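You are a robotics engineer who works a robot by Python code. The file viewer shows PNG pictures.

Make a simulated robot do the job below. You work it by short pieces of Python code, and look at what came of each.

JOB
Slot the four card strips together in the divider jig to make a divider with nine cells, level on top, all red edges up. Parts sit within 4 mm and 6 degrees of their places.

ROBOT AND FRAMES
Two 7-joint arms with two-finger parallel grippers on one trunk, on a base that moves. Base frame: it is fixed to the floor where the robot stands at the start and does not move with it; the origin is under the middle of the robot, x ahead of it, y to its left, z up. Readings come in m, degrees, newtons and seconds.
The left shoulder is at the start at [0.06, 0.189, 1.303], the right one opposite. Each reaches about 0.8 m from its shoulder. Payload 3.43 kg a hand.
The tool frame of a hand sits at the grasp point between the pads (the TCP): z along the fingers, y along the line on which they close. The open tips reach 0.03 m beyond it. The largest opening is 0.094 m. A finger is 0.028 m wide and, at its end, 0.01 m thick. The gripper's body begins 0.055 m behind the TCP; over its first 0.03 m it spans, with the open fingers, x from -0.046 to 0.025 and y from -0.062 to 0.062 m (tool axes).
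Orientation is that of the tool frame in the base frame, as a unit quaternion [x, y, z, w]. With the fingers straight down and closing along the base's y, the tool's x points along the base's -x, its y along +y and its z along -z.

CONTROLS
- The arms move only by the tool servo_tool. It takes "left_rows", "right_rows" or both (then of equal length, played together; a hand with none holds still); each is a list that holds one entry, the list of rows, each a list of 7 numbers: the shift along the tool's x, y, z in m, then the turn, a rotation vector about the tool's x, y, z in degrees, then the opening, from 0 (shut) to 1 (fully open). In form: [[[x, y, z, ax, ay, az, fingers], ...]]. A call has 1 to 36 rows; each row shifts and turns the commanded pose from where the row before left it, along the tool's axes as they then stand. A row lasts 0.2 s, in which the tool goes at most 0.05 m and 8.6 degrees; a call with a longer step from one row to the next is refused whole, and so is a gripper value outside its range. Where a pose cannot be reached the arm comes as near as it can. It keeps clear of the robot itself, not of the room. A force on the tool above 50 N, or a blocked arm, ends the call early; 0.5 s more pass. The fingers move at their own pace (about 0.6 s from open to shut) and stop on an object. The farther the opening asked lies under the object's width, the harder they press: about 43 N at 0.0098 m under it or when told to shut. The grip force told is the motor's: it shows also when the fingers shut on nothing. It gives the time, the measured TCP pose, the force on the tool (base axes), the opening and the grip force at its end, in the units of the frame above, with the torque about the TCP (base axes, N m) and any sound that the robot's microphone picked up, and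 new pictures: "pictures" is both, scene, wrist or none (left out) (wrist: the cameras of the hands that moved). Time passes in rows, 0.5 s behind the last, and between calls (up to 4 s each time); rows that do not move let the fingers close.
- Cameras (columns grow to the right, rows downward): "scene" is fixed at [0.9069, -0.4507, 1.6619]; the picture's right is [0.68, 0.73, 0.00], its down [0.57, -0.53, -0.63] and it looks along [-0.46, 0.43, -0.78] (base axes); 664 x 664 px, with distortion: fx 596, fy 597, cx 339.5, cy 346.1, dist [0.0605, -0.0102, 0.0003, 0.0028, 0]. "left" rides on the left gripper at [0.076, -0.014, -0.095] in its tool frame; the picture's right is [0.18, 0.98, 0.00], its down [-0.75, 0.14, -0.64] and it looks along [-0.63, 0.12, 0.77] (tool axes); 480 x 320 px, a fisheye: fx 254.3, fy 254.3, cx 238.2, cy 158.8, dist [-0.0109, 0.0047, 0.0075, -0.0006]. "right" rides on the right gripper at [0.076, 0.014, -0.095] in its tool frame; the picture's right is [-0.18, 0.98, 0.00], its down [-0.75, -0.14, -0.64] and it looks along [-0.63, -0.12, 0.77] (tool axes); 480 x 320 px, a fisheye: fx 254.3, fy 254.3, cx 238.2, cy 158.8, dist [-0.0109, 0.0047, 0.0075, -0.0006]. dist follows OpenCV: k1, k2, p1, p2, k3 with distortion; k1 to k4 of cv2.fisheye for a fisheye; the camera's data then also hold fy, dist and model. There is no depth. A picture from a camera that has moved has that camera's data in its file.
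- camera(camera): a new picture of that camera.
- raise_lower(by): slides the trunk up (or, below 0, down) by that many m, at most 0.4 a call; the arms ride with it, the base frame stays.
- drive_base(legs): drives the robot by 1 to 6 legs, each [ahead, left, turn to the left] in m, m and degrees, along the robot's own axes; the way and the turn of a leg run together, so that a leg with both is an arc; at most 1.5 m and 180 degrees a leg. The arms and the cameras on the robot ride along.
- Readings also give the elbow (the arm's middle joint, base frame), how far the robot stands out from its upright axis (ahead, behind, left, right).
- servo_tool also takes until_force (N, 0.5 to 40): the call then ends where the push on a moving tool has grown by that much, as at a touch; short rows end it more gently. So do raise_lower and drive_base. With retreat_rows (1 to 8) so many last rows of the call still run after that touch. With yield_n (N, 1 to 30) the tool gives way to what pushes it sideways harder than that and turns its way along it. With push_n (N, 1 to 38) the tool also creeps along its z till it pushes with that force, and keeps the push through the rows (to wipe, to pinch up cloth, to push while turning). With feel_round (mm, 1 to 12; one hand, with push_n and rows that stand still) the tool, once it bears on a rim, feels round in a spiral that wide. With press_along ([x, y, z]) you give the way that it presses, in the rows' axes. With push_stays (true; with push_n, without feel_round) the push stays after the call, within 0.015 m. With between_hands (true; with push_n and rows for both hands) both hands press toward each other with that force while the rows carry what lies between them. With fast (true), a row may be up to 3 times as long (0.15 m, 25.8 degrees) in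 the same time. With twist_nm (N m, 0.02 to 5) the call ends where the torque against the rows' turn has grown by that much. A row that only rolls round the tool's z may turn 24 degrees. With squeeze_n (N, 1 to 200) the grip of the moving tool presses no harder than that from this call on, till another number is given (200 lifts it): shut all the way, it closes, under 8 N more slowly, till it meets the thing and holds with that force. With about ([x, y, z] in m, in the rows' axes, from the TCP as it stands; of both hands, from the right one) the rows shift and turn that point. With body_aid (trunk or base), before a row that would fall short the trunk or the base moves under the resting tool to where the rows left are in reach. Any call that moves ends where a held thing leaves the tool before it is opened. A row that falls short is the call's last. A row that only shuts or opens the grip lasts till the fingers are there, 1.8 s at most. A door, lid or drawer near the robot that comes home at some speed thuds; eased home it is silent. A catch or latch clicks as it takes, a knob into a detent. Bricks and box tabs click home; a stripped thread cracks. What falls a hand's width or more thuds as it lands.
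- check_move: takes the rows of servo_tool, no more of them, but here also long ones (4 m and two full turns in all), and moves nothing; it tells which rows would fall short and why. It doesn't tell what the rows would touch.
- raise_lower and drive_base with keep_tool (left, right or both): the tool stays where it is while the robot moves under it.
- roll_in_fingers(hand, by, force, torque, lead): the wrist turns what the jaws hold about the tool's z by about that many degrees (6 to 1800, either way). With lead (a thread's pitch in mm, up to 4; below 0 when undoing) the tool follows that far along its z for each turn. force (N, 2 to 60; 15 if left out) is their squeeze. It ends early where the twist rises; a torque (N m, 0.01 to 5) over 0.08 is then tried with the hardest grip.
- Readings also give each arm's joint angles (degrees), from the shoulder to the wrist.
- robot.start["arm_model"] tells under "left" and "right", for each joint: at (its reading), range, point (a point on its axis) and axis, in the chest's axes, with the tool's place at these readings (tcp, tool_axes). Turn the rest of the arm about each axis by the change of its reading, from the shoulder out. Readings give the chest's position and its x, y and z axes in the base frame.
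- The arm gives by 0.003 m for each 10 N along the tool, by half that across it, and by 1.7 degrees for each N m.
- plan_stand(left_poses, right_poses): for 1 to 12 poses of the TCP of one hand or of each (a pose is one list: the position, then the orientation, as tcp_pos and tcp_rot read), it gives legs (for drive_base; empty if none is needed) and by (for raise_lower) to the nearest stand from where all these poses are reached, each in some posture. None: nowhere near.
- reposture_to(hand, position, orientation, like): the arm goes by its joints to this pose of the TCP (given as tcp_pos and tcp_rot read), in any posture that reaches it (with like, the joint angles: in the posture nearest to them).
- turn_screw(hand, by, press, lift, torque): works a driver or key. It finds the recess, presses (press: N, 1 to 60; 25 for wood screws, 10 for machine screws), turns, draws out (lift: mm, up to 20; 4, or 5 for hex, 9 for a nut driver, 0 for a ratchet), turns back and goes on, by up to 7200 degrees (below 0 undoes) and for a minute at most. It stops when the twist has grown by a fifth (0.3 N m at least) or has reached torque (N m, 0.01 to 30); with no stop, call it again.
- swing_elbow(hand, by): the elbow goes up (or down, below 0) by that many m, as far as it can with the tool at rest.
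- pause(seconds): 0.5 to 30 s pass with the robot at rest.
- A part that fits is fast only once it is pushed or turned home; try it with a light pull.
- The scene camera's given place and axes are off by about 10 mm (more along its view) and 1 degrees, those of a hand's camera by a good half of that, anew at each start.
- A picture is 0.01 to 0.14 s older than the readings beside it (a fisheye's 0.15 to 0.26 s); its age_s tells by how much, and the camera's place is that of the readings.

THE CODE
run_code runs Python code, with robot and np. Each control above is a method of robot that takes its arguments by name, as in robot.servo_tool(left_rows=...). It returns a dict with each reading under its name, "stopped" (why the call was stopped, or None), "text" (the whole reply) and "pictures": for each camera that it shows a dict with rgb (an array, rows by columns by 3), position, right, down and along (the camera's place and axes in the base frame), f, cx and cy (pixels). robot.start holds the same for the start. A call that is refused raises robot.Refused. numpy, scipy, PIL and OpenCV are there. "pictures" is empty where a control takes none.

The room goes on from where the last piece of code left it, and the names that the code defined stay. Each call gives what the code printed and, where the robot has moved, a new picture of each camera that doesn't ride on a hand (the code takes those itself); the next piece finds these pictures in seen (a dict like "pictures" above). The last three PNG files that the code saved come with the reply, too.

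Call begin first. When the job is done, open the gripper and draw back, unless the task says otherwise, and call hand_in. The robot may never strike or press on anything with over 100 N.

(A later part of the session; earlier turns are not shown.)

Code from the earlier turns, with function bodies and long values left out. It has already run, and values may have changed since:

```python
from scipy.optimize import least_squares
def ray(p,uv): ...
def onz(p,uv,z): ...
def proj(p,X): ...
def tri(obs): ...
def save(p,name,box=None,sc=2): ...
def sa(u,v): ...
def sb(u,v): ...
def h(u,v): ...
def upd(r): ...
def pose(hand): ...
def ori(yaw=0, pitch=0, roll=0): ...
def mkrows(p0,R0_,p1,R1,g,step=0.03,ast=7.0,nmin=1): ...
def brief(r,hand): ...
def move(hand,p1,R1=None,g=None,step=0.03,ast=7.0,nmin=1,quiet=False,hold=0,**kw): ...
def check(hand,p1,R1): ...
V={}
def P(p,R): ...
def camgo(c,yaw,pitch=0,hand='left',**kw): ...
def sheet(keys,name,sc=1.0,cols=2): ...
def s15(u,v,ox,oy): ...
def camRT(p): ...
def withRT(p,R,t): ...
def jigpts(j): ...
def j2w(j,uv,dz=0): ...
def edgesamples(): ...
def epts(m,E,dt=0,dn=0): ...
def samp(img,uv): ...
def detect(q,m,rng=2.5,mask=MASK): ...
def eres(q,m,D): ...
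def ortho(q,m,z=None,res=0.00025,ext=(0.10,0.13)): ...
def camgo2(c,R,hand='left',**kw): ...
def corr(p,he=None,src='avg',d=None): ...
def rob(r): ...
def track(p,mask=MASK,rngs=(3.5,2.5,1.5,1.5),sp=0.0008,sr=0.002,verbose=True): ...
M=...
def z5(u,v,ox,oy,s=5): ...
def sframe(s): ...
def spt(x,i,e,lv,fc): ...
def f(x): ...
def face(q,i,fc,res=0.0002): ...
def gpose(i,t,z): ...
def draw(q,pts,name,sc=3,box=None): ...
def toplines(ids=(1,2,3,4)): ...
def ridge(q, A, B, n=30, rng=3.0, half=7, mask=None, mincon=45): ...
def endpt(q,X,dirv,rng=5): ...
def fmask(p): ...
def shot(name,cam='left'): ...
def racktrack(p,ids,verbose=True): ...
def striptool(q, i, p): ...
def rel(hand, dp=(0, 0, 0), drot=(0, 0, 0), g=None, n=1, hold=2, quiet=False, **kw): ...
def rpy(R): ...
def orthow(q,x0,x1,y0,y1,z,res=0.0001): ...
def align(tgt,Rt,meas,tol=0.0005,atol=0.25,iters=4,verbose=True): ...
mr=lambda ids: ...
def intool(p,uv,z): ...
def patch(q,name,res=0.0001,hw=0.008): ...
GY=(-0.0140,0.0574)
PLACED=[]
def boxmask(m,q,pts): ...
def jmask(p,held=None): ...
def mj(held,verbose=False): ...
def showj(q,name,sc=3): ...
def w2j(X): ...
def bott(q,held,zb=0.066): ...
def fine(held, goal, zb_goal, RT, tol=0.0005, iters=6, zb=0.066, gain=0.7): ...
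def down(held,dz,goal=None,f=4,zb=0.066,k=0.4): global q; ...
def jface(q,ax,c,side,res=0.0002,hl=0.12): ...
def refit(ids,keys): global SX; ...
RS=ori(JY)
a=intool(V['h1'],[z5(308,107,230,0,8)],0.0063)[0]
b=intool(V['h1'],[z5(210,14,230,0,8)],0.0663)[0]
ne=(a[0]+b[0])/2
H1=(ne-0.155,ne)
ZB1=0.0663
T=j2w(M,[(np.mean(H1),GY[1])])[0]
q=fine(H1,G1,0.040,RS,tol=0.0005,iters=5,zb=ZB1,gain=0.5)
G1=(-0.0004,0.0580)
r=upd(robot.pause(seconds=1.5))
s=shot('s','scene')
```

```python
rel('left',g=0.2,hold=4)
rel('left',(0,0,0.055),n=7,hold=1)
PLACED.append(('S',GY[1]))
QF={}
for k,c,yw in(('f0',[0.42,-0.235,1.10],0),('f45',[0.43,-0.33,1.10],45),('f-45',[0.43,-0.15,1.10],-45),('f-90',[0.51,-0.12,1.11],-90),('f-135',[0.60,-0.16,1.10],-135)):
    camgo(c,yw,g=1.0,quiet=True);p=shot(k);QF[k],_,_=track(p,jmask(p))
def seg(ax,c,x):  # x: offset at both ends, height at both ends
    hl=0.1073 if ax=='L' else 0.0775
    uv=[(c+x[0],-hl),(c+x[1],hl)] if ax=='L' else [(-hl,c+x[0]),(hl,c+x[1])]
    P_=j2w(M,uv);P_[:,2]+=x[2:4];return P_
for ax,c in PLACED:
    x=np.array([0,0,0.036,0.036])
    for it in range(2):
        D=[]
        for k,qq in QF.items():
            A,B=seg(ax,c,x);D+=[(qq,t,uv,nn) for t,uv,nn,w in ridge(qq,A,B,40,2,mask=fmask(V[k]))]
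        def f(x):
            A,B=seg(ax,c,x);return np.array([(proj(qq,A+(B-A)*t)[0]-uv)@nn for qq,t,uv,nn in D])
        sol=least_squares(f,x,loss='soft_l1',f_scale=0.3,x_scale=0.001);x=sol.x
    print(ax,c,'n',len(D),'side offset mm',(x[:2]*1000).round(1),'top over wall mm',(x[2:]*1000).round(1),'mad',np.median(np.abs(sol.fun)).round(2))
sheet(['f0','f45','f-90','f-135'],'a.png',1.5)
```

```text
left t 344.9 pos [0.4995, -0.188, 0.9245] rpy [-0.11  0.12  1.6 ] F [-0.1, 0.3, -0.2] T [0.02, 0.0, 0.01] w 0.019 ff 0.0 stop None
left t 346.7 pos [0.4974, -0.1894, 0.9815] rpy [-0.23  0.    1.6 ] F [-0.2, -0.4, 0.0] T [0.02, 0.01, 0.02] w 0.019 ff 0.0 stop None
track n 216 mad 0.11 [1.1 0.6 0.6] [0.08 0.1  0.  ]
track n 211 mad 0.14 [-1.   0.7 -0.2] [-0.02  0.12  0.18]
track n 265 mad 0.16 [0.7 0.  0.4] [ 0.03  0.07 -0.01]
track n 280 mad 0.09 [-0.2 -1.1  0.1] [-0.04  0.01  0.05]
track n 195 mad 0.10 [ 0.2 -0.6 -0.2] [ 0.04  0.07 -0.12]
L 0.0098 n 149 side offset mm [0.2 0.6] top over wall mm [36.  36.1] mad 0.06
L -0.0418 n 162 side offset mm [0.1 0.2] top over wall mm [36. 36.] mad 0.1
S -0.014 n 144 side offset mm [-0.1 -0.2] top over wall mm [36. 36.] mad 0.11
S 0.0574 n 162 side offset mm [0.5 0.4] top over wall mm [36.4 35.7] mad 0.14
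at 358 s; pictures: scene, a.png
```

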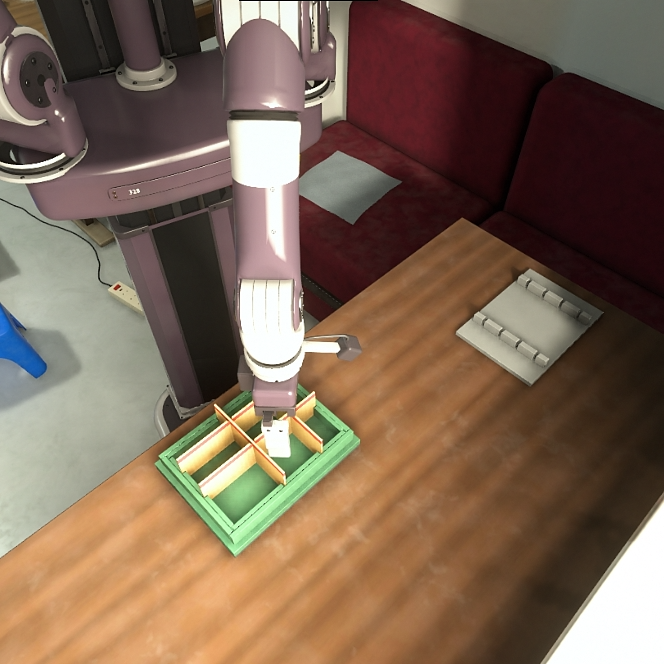

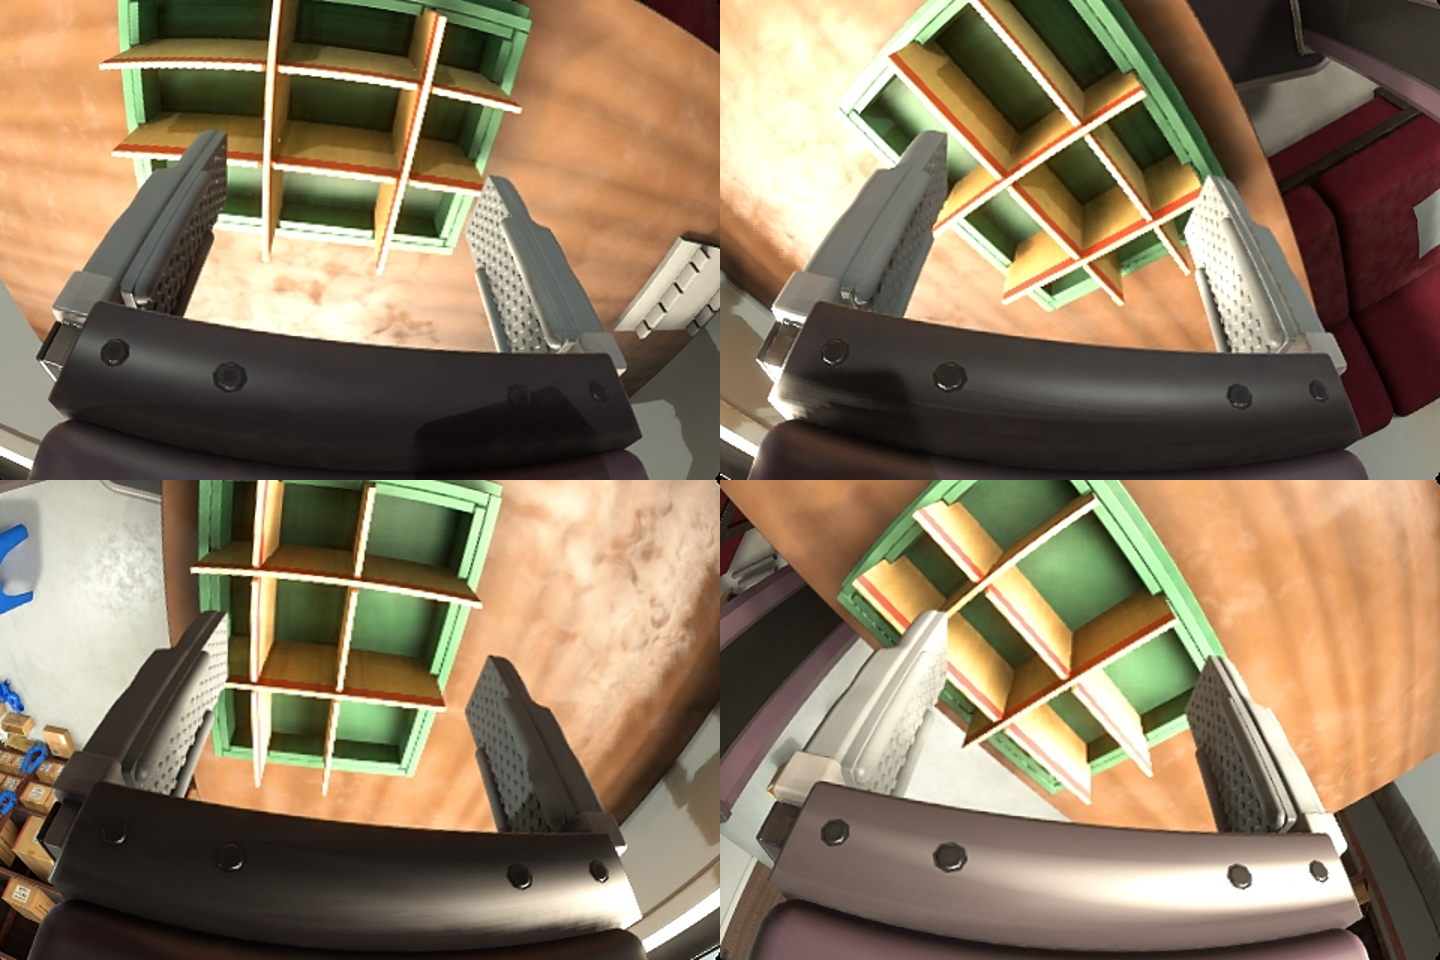

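```python
rel('left',(0,0,0.06),n=3,hold=0,quiet=True)
move('left',[0.50,0.10,1.14],ori(-15),g=1.0,hold=2)
upd(robot.pause(seconds=2))
s=shot('s','scene');save(s,'b.png',(140,350,380,570),4)
```

```text
left t 362.8 pos [0.4987, 0.1021, 1.1401] rpy [  0.02  -0.11 -15.17] F [0.3, -0.7, 0.4] T [0.05, 0.0, -0.02] w 0.0937 ff 0.0 stop None
at 365 s; pictures: scene, b.png
```

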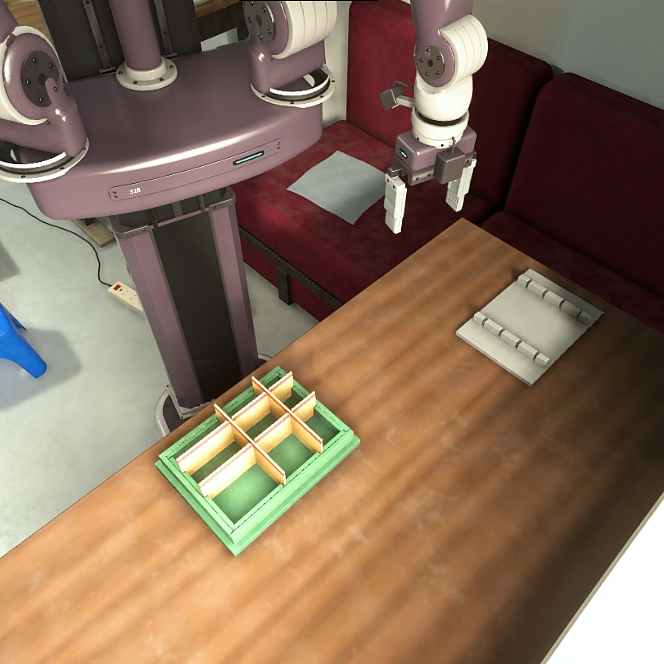

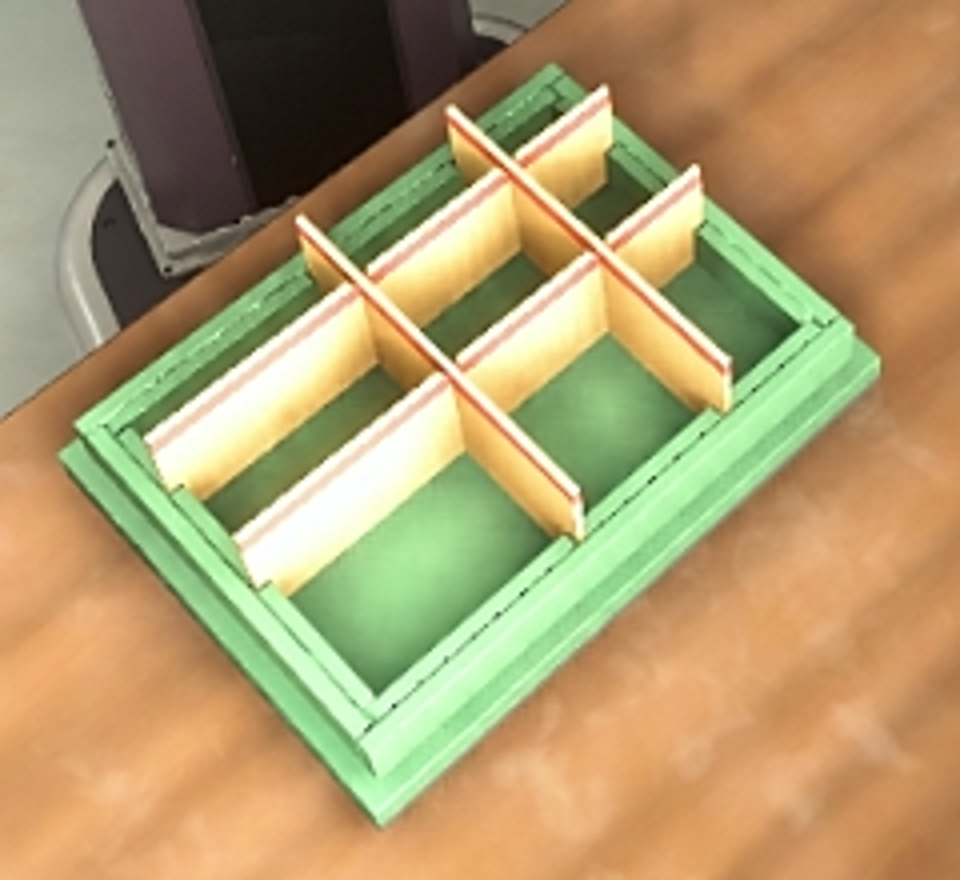

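Request:
hand_in()

```text
Handed in.
```

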